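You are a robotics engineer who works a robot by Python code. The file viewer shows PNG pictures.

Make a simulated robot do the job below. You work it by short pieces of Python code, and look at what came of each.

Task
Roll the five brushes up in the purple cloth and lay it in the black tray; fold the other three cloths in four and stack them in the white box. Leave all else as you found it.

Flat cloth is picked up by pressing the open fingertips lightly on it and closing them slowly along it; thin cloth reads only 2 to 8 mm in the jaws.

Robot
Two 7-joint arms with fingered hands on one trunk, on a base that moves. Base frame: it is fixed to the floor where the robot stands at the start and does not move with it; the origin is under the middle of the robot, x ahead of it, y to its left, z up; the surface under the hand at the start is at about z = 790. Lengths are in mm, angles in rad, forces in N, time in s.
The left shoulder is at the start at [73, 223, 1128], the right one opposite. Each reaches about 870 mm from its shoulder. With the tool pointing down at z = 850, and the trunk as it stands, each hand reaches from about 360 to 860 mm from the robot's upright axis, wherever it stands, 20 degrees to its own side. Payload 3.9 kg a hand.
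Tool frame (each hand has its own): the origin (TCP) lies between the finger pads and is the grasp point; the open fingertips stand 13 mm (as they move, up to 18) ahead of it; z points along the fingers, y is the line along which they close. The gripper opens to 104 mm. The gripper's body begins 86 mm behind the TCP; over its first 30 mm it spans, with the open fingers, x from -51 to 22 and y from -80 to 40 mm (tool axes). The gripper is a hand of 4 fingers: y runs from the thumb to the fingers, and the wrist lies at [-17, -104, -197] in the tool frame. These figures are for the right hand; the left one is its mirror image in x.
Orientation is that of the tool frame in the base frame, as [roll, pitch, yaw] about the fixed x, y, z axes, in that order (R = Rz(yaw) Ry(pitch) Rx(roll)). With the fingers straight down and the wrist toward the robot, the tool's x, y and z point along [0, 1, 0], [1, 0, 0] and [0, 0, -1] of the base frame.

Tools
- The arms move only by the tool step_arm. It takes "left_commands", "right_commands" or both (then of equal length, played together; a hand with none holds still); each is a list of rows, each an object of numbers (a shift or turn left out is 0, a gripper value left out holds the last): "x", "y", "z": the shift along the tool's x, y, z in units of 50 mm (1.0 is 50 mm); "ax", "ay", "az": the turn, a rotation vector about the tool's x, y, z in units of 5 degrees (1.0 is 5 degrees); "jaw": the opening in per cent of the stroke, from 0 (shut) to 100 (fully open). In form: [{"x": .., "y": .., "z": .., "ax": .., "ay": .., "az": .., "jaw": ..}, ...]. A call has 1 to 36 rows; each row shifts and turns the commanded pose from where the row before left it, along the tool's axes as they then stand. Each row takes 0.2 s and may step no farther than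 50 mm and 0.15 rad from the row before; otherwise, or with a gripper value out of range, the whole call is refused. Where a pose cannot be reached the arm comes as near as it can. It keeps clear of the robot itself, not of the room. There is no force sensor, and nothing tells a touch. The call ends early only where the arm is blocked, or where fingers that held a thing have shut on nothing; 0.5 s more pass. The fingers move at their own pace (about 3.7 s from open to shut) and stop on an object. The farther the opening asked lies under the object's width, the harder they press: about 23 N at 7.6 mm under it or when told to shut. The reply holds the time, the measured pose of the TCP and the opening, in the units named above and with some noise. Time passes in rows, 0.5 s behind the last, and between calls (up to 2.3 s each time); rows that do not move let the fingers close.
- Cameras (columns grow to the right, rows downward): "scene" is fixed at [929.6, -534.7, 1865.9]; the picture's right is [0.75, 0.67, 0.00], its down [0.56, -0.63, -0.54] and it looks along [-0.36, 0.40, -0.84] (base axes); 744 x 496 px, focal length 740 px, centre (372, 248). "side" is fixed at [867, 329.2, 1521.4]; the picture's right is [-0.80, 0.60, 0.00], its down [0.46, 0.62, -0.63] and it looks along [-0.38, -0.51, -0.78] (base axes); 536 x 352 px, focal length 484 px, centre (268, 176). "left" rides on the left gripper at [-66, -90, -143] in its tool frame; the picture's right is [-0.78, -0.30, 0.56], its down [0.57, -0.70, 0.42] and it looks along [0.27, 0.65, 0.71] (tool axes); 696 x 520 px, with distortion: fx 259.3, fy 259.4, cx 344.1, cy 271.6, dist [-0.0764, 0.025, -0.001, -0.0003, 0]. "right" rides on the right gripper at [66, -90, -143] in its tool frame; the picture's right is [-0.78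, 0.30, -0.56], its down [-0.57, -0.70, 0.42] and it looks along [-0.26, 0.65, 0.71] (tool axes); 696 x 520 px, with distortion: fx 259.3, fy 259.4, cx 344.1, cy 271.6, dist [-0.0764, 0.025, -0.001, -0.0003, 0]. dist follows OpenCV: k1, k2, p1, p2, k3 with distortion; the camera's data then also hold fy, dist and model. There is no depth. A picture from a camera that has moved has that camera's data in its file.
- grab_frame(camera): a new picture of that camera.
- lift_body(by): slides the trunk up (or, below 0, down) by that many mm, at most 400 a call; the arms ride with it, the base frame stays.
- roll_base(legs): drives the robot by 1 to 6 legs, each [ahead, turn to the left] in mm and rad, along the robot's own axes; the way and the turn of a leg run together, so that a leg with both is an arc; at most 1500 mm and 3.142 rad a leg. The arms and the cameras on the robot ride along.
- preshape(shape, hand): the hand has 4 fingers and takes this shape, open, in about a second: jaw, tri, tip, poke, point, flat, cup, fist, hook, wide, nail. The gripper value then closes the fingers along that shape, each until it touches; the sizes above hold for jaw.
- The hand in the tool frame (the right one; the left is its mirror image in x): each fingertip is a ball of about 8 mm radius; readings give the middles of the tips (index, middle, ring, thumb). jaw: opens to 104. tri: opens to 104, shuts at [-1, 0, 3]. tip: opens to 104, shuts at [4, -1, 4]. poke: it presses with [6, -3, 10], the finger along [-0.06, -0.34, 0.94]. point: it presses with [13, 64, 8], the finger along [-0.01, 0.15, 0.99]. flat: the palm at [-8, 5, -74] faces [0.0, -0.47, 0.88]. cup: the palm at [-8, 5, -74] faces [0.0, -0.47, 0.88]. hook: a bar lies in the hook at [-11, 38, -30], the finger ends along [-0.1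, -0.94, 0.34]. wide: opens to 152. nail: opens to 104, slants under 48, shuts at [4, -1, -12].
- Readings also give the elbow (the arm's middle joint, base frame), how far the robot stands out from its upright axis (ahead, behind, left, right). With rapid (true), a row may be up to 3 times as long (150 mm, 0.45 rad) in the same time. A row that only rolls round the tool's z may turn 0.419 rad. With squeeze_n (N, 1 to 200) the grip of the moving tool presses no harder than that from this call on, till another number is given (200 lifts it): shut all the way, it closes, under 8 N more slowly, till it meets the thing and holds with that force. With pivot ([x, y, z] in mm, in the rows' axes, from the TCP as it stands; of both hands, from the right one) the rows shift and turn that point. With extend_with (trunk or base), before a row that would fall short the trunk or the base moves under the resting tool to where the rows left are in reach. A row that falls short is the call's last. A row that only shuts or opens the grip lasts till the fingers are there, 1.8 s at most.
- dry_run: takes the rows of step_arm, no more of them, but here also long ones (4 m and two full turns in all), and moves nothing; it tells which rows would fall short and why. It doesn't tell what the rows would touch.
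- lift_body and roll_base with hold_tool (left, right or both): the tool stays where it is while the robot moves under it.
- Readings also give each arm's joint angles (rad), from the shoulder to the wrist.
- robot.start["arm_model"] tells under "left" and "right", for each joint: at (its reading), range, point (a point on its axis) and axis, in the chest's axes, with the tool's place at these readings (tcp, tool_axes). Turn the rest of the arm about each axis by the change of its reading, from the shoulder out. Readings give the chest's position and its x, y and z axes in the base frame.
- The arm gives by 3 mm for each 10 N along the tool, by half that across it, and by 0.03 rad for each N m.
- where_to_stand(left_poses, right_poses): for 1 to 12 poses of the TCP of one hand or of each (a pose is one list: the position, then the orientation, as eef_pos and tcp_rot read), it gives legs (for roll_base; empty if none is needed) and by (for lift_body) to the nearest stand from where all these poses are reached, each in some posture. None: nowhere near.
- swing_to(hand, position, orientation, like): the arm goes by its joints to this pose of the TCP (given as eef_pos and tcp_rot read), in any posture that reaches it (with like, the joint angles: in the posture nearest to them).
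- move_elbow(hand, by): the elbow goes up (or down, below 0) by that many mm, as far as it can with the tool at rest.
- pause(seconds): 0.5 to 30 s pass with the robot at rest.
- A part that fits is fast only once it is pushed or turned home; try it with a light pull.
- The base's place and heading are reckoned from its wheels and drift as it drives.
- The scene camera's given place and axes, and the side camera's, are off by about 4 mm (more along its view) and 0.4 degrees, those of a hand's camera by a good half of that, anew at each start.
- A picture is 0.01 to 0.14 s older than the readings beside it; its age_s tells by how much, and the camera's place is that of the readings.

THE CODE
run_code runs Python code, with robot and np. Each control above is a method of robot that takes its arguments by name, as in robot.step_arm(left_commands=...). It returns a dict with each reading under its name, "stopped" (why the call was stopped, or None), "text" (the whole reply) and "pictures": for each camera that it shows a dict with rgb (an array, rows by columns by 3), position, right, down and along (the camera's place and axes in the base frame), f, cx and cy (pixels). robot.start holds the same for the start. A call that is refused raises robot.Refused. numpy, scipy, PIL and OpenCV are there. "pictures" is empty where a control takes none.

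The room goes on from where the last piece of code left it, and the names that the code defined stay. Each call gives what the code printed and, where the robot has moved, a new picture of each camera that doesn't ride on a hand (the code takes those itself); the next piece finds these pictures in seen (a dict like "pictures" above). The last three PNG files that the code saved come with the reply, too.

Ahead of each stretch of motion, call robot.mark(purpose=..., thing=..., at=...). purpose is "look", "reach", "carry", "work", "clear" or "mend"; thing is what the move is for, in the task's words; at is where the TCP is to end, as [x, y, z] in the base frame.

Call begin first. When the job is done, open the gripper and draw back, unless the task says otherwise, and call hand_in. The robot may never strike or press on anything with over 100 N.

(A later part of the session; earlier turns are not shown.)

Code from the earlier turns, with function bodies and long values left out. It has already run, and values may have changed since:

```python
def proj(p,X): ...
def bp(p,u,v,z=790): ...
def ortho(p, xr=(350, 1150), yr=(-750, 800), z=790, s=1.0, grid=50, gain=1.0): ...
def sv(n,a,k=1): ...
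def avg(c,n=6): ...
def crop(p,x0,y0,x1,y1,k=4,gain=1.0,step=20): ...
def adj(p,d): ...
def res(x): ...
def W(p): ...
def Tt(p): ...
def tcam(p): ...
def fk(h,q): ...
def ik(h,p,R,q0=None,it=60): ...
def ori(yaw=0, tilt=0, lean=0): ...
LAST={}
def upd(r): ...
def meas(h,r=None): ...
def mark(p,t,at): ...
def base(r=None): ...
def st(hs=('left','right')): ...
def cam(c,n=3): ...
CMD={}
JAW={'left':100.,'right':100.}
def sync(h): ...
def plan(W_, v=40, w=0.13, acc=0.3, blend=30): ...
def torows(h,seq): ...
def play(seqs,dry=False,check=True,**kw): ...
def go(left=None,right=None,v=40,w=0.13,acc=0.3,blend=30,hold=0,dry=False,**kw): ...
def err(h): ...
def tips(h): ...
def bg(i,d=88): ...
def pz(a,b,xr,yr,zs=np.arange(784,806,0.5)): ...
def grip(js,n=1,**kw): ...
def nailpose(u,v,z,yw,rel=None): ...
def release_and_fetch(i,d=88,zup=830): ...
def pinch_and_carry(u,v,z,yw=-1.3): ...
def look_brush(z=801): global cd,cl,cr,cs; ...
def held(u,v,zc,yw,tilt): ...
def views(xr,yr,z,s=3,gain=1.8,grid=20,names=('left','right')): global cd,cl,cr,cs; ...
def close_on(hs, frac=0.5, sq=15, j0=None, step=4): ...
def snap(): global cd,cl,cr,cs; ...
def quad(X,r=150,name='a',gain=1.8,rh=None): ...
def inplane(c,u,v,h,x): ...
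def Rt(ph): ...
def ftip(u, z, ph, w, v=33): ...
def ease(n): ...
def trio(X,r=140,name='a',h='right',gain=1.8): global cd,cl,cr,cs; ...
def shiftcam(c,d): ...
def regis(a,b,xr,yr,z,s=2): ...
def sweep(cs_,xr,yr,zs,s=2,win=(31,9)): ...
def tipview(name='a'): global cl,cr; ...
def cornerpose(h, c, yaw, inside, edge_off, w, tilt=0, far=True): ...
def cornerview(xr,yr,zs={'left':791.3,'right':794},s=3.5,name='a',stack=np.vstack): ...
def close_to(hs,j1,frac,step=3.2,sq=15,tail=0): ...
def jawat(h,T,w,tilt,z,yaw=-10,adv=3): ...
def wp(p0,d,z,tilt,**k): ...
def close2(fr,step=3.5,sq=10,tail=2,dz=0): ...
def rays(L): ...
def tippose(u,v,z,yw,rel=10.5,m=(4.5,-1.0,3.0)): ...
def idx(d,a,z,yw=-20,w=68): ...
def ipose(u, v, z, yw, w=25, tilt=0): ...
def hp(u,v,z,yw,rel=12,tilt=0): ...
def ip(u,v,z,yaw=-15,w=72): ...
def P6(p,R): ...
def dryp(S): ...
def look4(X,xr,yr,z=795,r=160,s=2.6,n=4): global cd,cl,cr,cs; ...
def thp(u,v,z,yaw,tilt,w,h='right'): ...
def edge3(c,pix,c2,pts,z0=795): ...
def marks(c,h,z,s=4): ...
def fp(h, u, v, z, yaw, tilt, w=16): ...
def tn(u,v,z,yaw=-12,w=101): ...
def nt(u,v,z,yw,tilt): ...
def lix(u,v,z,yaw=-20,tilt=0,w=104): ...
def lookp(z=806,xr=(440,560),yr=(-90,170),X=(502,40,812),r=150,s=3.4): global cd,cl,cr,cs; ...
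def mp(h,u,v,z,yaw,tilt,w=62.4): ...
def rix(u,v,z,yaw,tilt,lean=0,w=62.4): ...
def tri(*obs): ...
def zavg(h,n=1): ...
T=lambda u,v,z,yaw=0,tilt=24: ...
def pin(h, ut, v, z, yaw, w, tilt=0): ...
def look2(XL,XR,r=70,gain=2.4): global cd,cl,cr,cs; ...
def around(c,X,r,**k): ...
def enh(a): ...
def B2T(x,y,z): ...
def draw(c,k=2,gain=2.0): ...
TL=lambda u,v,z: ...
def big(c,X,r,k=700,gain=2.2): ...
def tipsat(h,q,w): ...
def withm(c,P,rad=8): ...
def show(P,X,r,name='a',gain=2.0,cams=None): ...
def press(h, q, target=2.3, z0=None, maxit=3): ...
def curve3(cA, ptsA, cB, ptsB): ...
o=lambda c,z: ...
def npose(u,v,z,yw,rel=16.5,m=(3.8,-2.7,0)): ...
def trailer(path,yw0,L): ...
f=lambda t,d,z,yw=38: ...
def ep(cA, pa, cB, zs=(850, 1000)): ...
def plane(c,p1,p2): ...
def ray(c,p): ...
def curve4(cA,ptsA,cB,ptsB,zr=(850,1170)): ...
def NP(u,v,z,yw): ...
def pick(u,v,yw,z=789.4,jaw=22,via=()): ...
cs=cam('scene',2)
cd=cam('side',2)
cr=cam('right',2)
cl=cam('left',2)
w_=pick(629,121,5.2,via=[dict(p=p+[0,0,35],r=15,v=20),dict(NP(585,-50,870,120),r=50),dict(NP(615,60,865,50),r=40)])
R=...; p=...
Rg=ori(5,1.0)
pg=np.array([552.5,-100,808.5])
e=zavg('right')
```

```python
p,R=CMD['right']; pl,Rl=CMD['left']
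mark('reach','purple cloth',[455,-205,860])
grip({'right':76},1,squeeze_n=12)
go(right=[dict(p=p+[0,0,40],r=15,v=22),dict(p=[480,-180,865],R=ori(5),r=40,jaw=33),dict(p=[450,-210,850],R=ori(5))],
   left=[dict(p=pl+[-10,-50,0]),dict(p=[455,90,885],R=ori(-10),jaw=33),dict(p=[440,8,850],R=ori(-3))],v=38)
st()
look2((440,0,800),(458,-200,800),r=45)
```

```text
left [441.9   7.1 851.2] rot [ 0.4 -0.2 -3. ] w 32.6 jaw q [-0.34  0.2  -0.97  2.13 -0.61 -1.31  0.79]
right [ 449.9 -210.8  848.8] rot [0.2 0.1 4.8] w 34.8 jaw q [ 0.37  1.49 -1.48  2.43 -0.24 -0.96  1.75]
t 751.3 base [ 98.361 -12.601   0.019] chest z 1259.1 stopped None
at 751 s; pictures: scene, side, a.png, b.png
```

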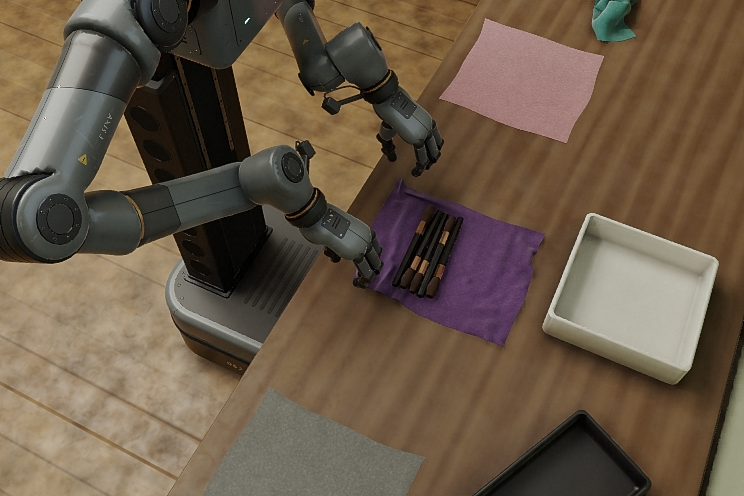

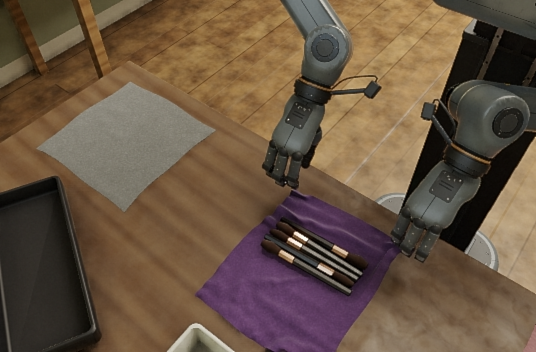

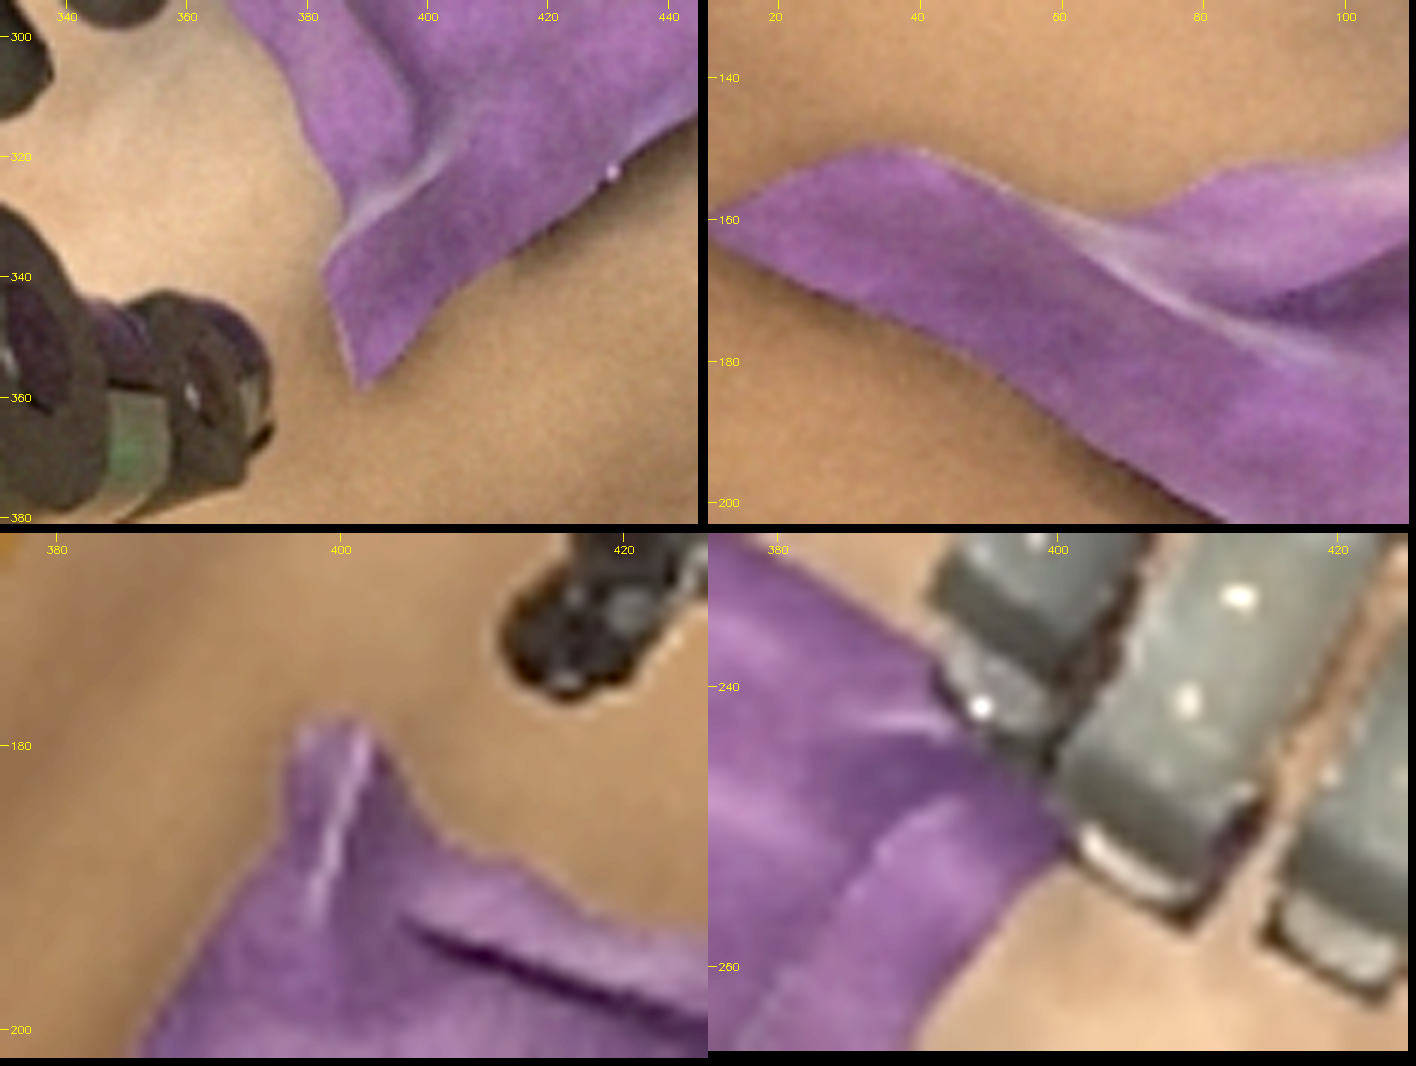

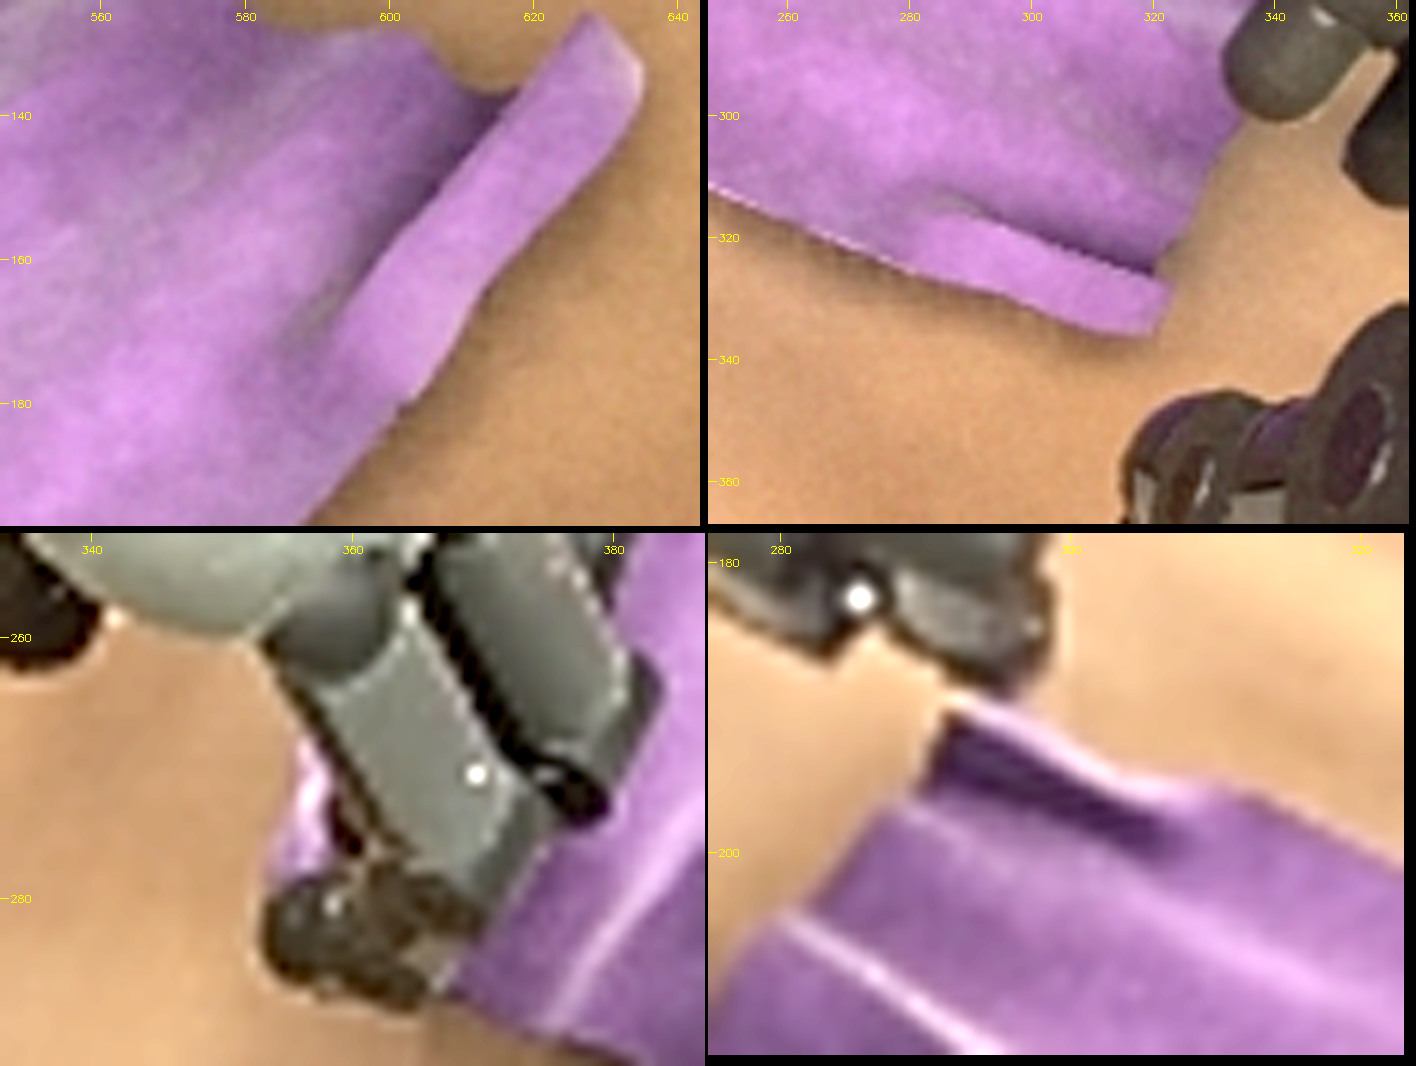

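```python
sv('c',np.hstack([ortho(cl,(405,535),(-60,40),795,6,gain=2.6,grid=10),ortho(cr,(405,535),(-245,-145),795,6,gain=2.6,grid=10)]))
print(tri((cl,389,358),(cr,10,161)), tri((cl,383,337),(cr,37,150),(cs,401.5,178)))
print(tri((cl,628,126),(cr,322,328),(cd,291.5,190)), tri((cl,635,136),(cr,319,336)))
```

```text
(array([420.8,   2.8, 810.6]), [0.3, 0.3]) (array([436.1,   1.4, 813.7]), [2.8, 2.7, 2.4])
(array([ 459.6, -216.4,  810.1]), [4.3, 4.5, 2.0]) (array([ 446.7, -210.1,  817.4]), [0.9, 0.9])
at 751 s; pictures: c.png
```

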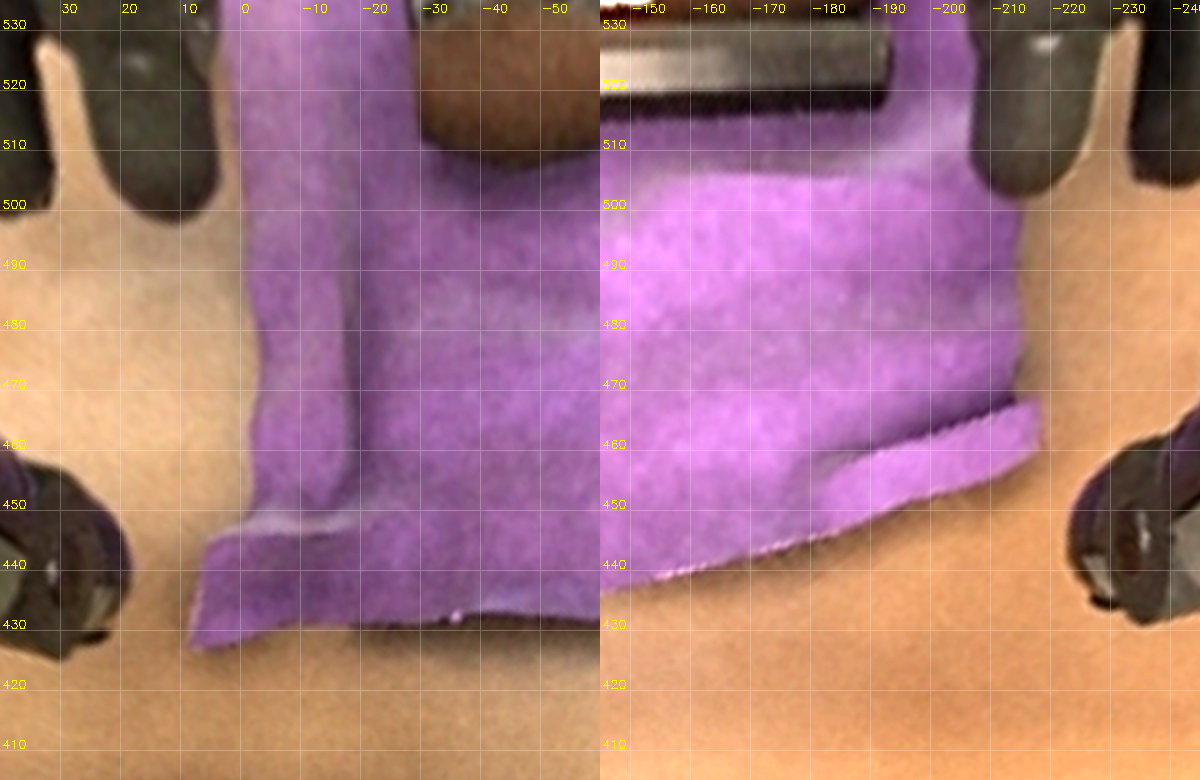

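```python
import inspect
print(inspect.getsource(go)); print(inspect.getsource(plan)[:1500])
st()
look2((435,-5,800),(455,-205,800),r=70)
sv('c',np.hstack([ortho(cs,(380,800),(-300,100),796,2.0,gain=1.6),ortho(cd,(380,800),(-300,100),796,2.0,gain=1.6)]))
```

```text
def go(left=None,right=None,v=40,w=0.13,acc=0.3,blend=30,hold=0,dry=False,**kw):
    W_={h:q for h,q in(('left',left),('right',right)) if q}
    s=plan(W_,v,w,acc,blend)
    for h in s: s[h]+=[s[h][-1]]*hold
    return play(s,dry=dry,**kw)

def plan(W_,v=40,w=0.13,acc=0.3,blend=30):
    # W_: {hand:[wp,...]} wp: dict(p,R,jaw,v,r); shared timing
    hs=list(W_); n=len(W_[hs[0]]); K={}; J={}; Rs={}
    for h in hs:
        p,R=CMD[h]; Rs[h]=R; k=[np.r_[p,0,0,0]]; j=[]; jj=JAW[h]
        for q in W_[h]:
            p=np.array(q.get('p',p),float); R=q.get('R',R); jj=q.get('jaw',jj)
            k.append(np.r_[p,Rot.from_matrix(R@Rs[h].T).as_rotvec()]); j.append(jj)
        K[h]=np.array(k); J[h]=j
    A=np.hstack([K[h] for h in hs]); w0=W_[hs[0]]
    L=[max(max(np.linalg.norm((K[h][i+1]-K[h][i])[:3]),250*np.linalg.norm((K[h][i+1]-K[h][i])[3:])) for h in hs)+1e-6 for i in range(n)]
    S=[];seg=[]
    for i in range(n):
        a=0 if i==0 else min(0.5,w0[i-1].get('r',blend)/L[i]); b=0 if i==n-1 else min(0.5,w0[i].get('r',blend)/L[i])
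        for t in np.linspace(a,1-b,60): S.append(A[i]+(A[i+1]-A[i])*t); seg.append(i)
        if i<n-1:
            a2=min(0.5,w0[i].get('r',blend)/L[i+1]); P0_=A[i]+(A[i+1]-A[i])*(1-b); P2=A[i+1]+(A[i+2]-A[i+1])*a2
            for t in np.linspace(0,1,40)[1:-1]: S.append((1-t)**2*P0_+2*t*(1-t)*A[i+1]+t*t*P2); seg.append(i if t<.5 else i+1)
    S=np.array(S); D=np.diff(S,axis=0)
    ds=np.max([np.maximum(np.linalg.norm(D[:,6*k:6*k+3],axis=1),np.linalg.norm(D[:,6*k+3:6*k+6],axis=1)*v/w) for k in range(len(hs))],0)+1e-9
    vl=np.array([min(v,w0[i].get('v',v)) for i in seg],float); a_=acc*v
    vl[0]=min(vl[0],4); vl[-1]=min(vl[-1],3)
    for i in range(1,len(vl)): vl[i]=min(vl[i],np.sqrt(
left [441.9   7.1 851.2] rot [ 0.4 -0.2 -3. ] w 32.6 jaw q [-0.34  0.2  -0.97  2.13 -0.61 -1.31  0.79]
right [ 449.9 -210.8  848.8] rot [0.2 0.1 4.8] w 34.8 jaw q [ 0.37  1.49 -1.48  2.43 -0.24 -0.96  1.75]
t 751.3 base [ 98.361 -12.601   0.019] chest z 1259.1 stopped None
at 751 s; pictures: a.png, b.png, c.png
```

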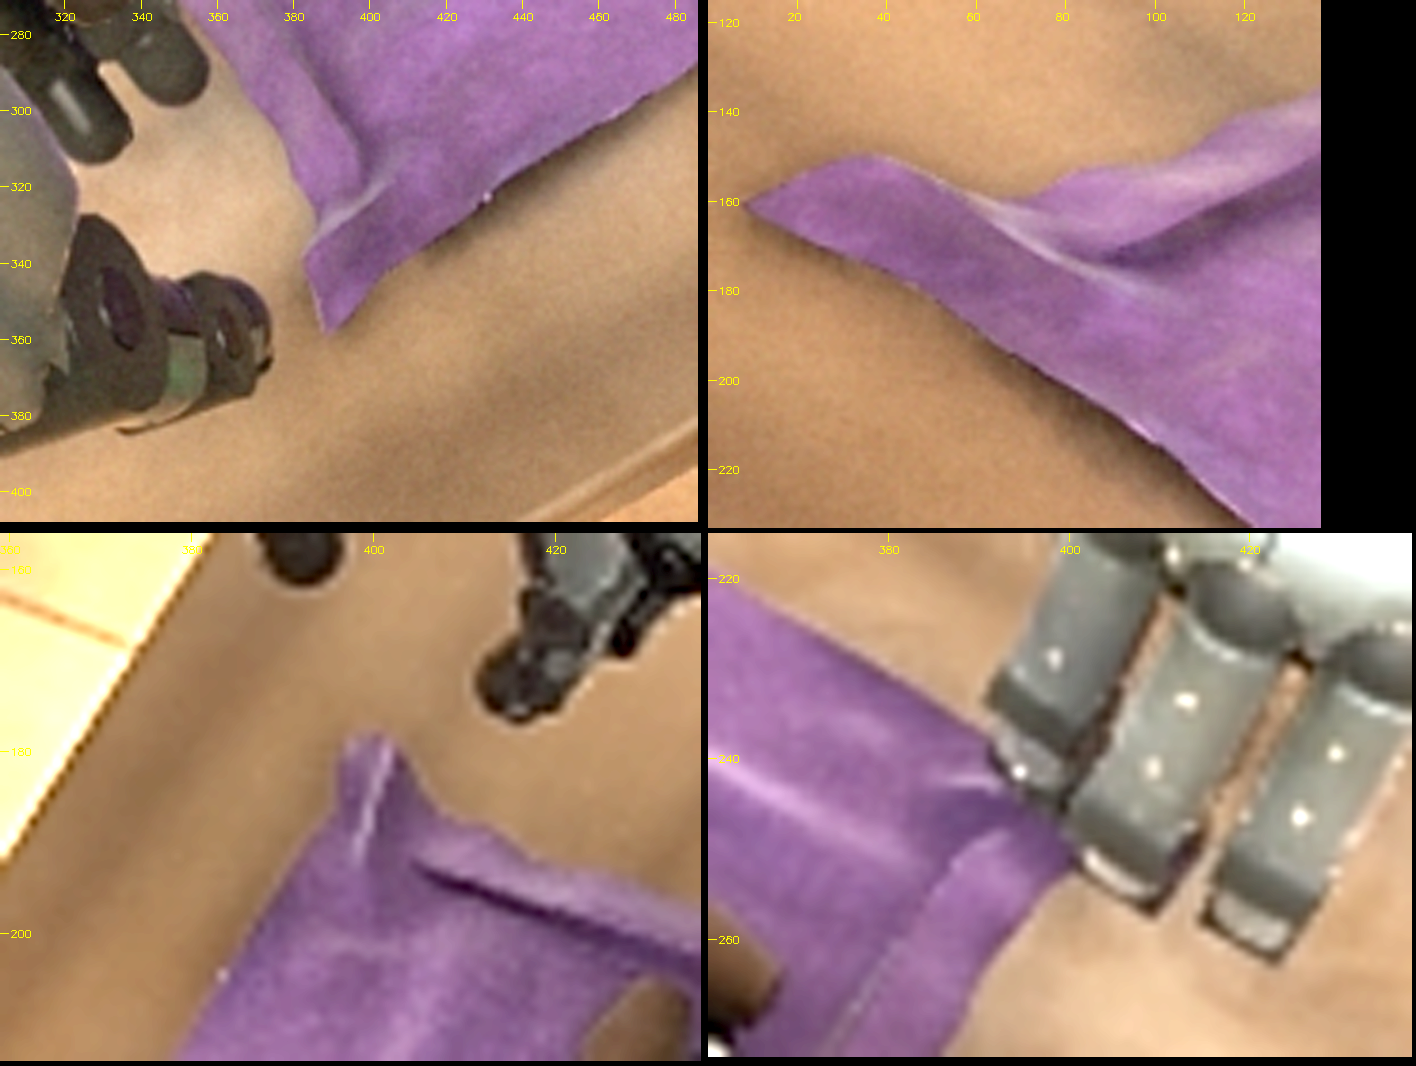

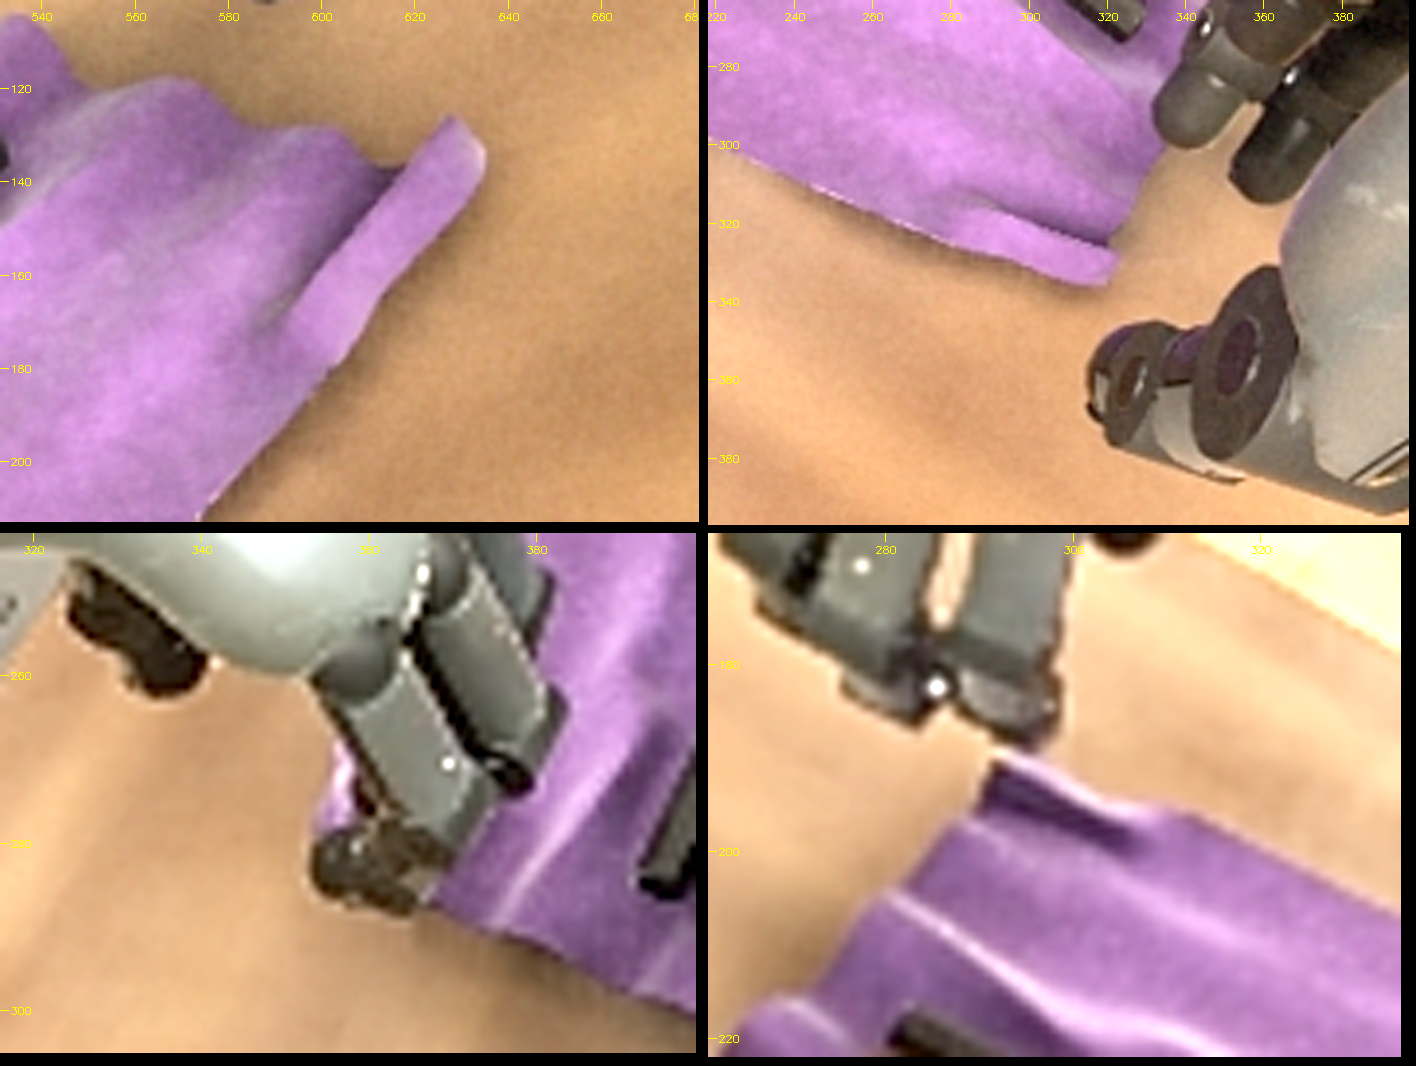

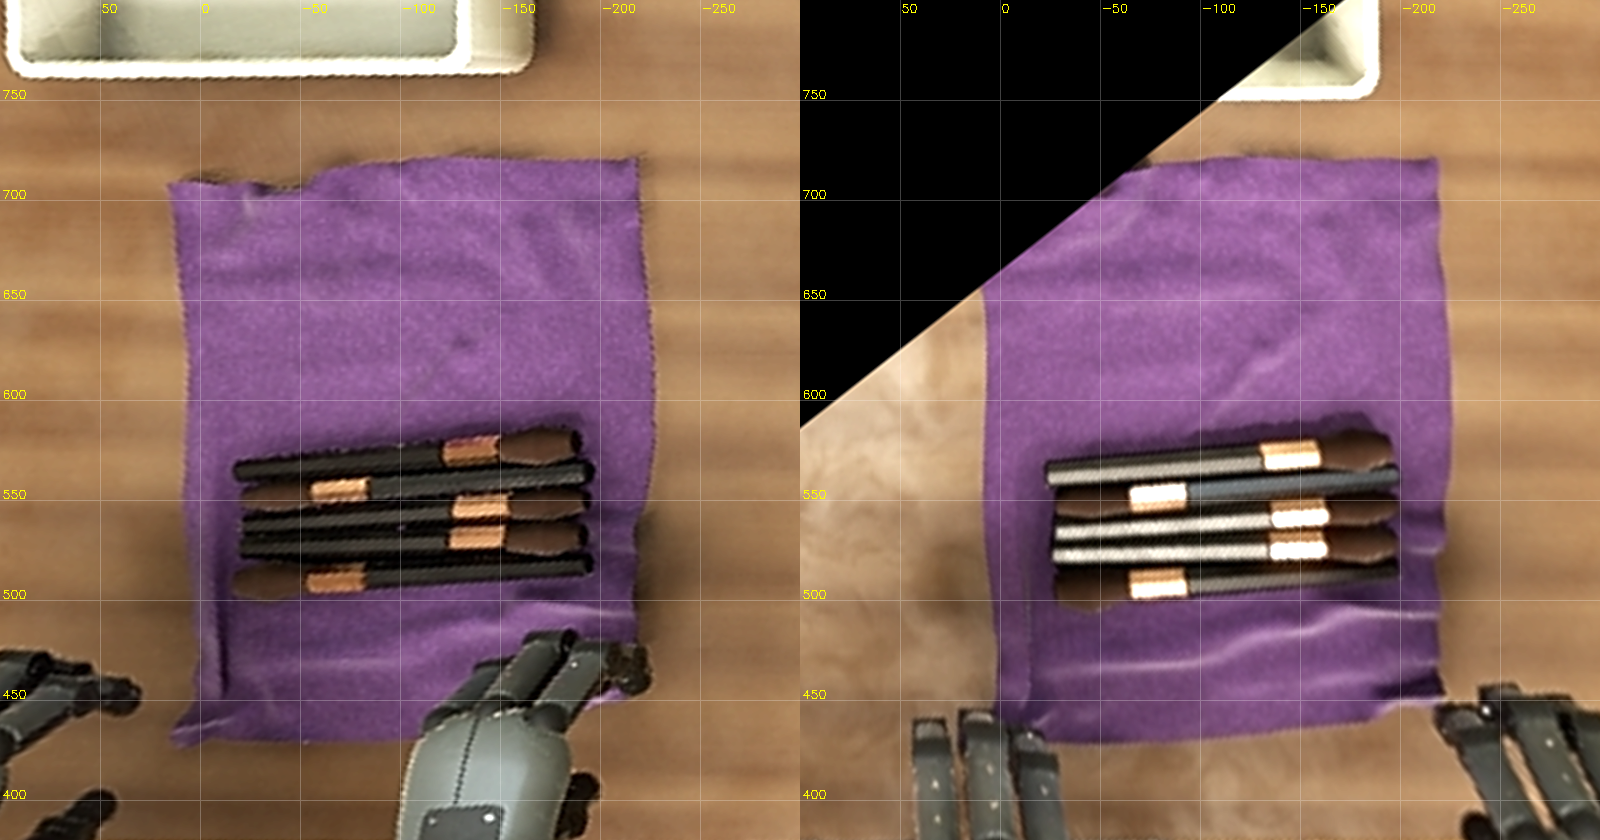

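```python
qL=pin('left',416,-8,803.0,-3,29.5,tilt=1.2); qR=pin('right',437,-201,805.0,5,29.5,tilt=1.2)
print(tipsat('left',qL,29.5).round(1)); print(tipsat('right',qR,29.5).round(1))
mark('reach','near corners of the purple cloth',qR['p'])
go(left=[dict(p=qL['p']+[0,0,18],R=qL['R'],jaw=28.4),dict(**qL,v=8)],right=[dict(p=qR['p']+[0,0,18],R=qR['R'],jaw=28.4),dict(**qR)],v=18,blend=10)
print(zavg('left'),zavg('right'))
cl=cam('left',4); cr=cam('right',4); cs=cam('scene',4); cd=cam('side',4)
show(list(tips('left')),(438,-8,800),60,'a'); show(list(tips('right')),(458,-201,800),60,'b')
```

```text
[[461.2 -18.8 799.5]
 [462.6   0.6 799.3]
 [463.6  21.  803.5]
 [416.1  -8.  799.5]]
[[ 481.8 -188.6  801.5]
 [ 483.9 -207.9  801.3]
 [ 485.6 -228.3  805.5]
 [ 437.1 -201.   801.5]]
[ 1.57478136 -0.74980324  1.2       ] [ 0.23463725 -0.06702563  0.5       ]
at 753 s; pictures: scene, side, a.png, b.png
```

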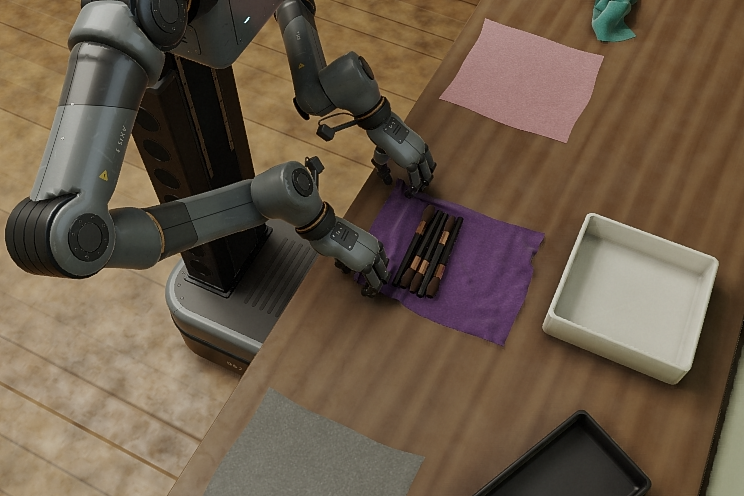

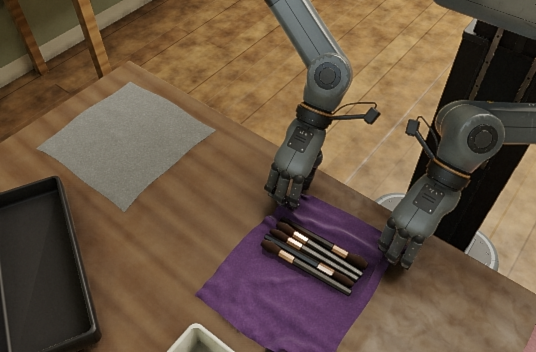

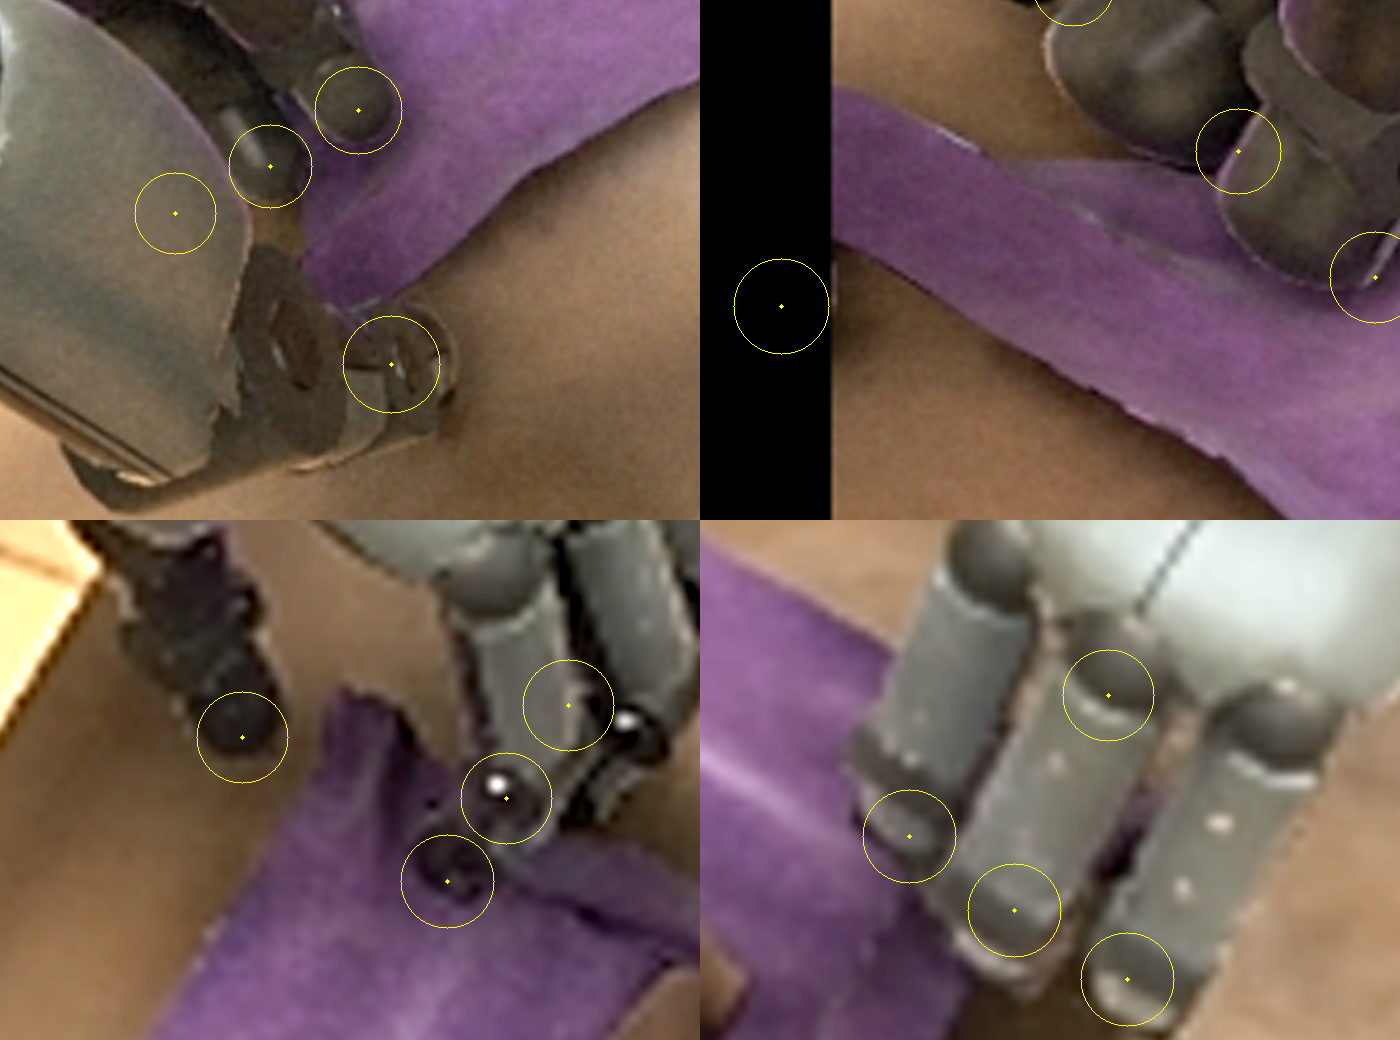

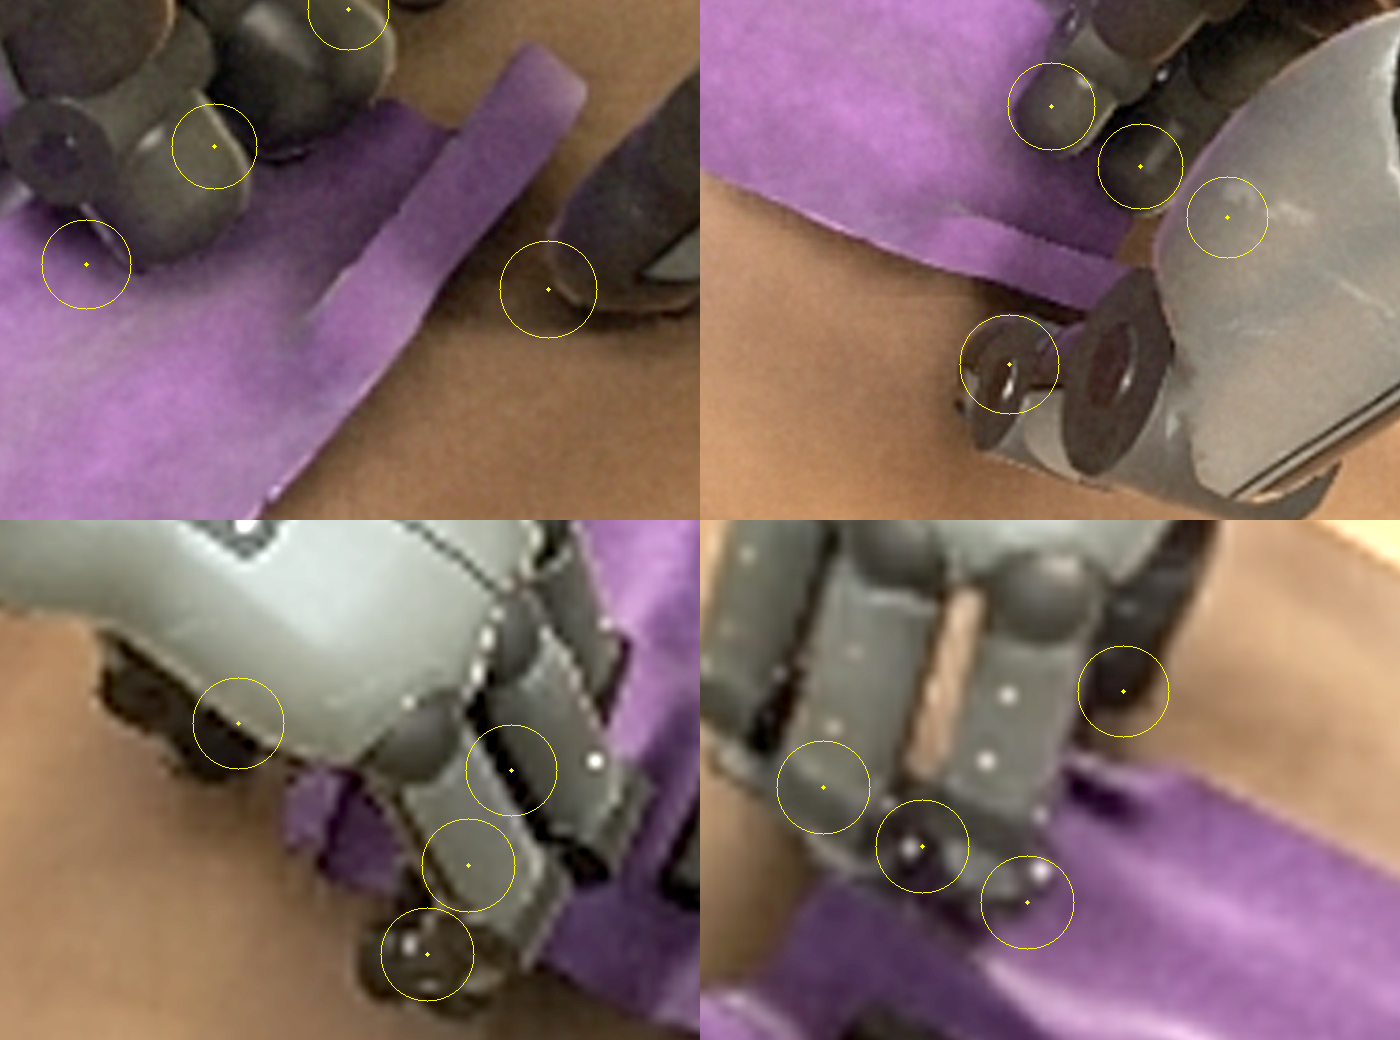

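```python
mark('work','pinch the near corners of the purple cloth',CMD['right'][0])
go(left=[dict(p=CMD['left'][0]-[0,0,2.5])],right=[dict(p=CMD['right'][0]-[0,0,3.0])],v=5)
print(zavg('left'),zavg('right'))
press('left',None,target=3.0); press('right',None,target=2.6)
```

```text
[ 1.10979648 -0.93362125  3.3       ] [-0.15029259  1.17869866  3.7       ]
left z 800.5 err [ 1.1 -0.9  3.3]
right z 802.0 err [-0.2  1.2  3.7]
at 753 s; pictures: scene, side
```

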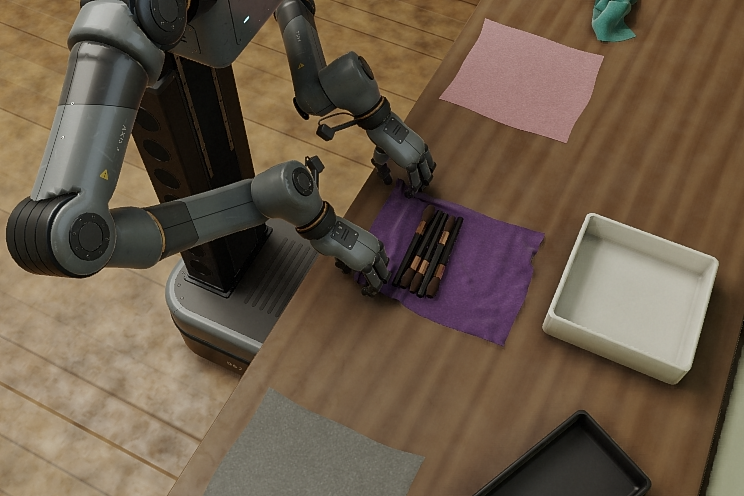

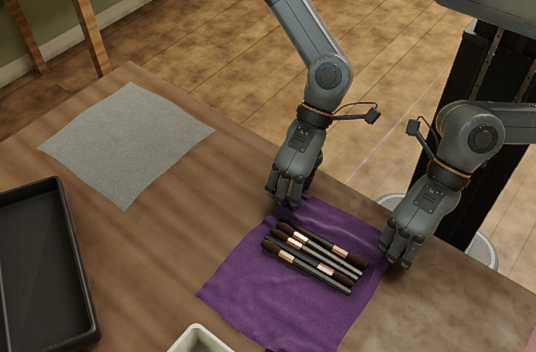

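```python
close2({'left':0.35,'right':0.35},step=3.3,sq=12,tail=2,dz=0.3)
st()
cl=cam('left',4); cr=cam('right',4); cs=cam('scene',4); cd=cam('side',4)
show([],(448,-8,802),55,'a'); show([],(468,-201,802),55,'b'); print(tips('left').round(1),tips('right').round(1))
```

```text
left [450.  -10.4 802.7] rot [-0.1 -1.4 -2.6] w 5.7 jaw q [-0.29  0.2  -0.98  1.95 -0.64 -1.18  0.93]
right [ 470.1 -198.   803.6] rot [-0.  -1.5  4.9] w 9.7 jaw q [ 0.38  1.32 -1.5   2.24 -0.3  -0.95  1.78]
t 756.1 base [ 98.361 -12.601   0.017] chest z 1258.9 stopped None
[[458.  -17.  799.6]
 [459.    0.3 801.1]
 [457.7  19.  802.9]
 [446.4 -10.6 802.5]] [[ 478.7 -189.2  800.9]
 [ 481.2 -207.9  801.7]
 [ 480.8 -226.9  803.6]
 [ 466.1 -196.9  803.5]]
at 756 s; pictures: scene, side, a.png, b.png
```

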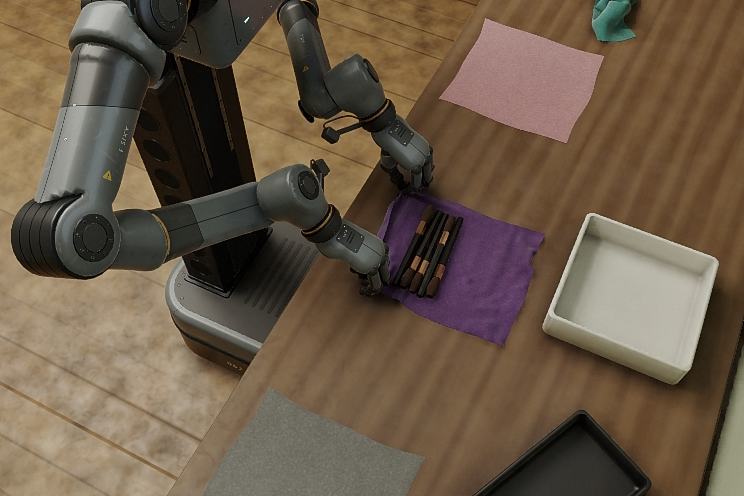

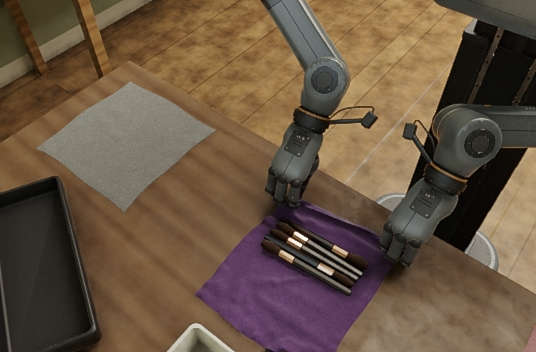

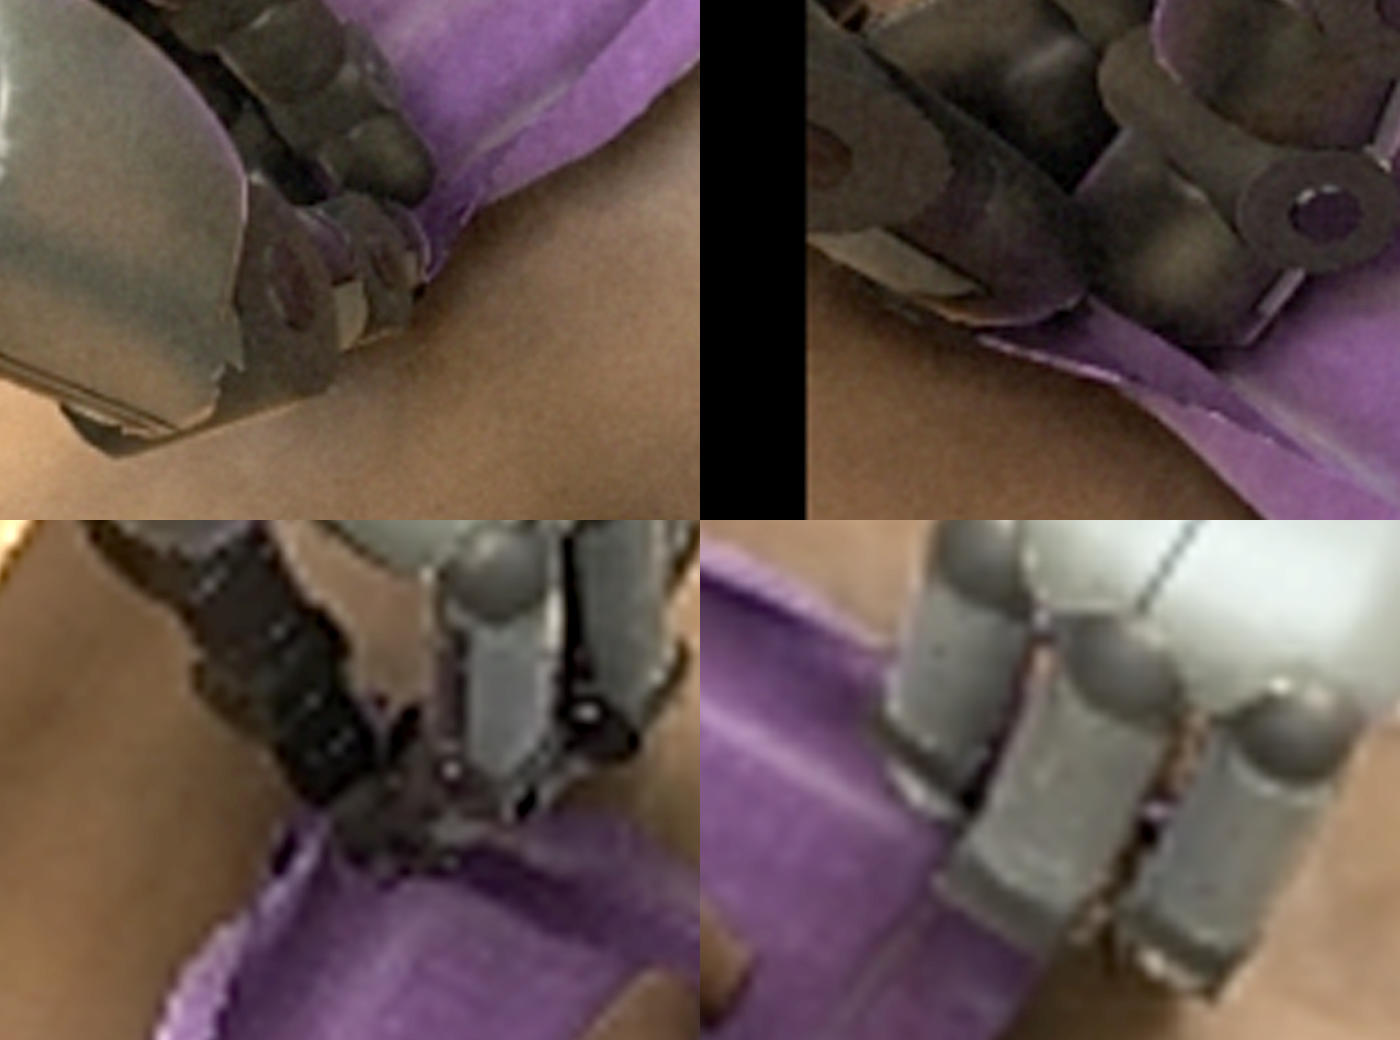

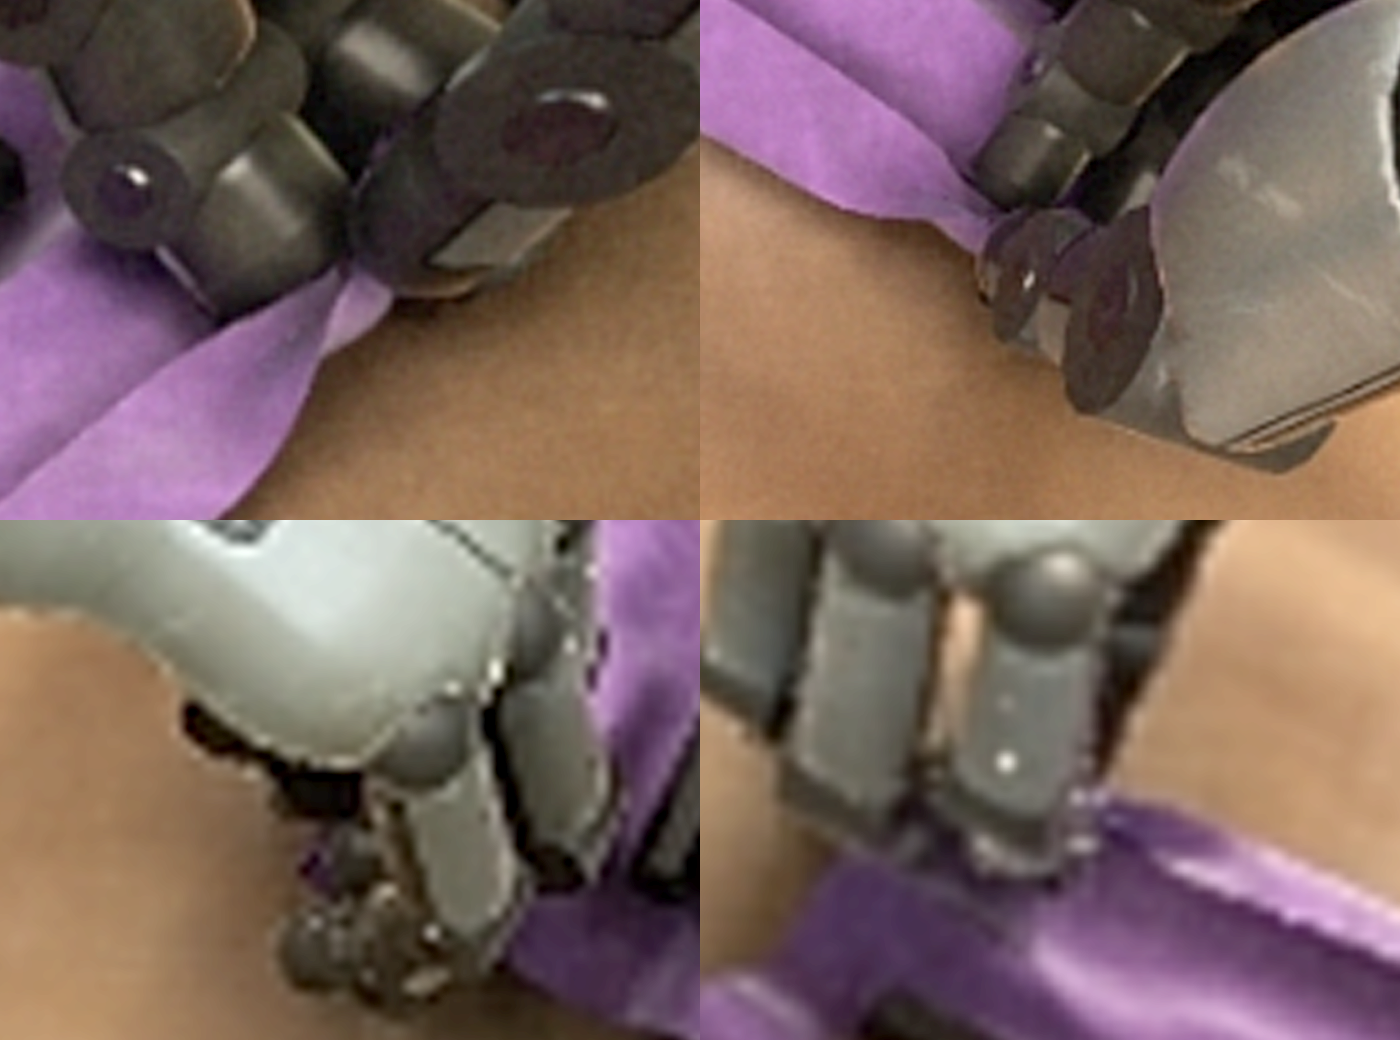

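```python
pl,pr=CMD['left'][0].copy(),CMD['right'][0].copy(); print(pl,pr)
mark('work','turn the near edge of the purple cloth over the brushes',(512,-199,858))
go(left=[dict(p=(458,-9,822),R=ori(-3,0)),dict(p=(474,-9,845)),dict(p=(498,-9,860))],
   right=[dict(p=(475,-200,822),R=ori(5,0)),dict(p=(488,-200,843)),dict(p=(510,-200,857))],v=14,blend=12)
st()
lookp(z=806,xr=(420,620),yr=(-240,30),X=(500,-105,825),r=150,s=2.6)
```

```text
[449.54156936  -9.75783916 800.8       ] [ 470.45978904 -198.07264777  802.3       ]
left [499.7  -9.5 861.2] rot [ 0.  -0.2 -2.6] w 4.6 jaw q [-0.06  0.2  -0.96  2.03 -0.43 -1.41  0.87]
right [ 509.9 -200.6  856.7] rot [-0.1 -0.2  5. ] w 4.8 jaw q [ 0.52  1.4  -1.44  2.34 -0.03 -0.96  1.65]
t 758.2 base [ 98.361 -12.601   0.019] chest z 1258.5 stopped None
at 758 s; pictures: scene, side, b.png, c.png
```

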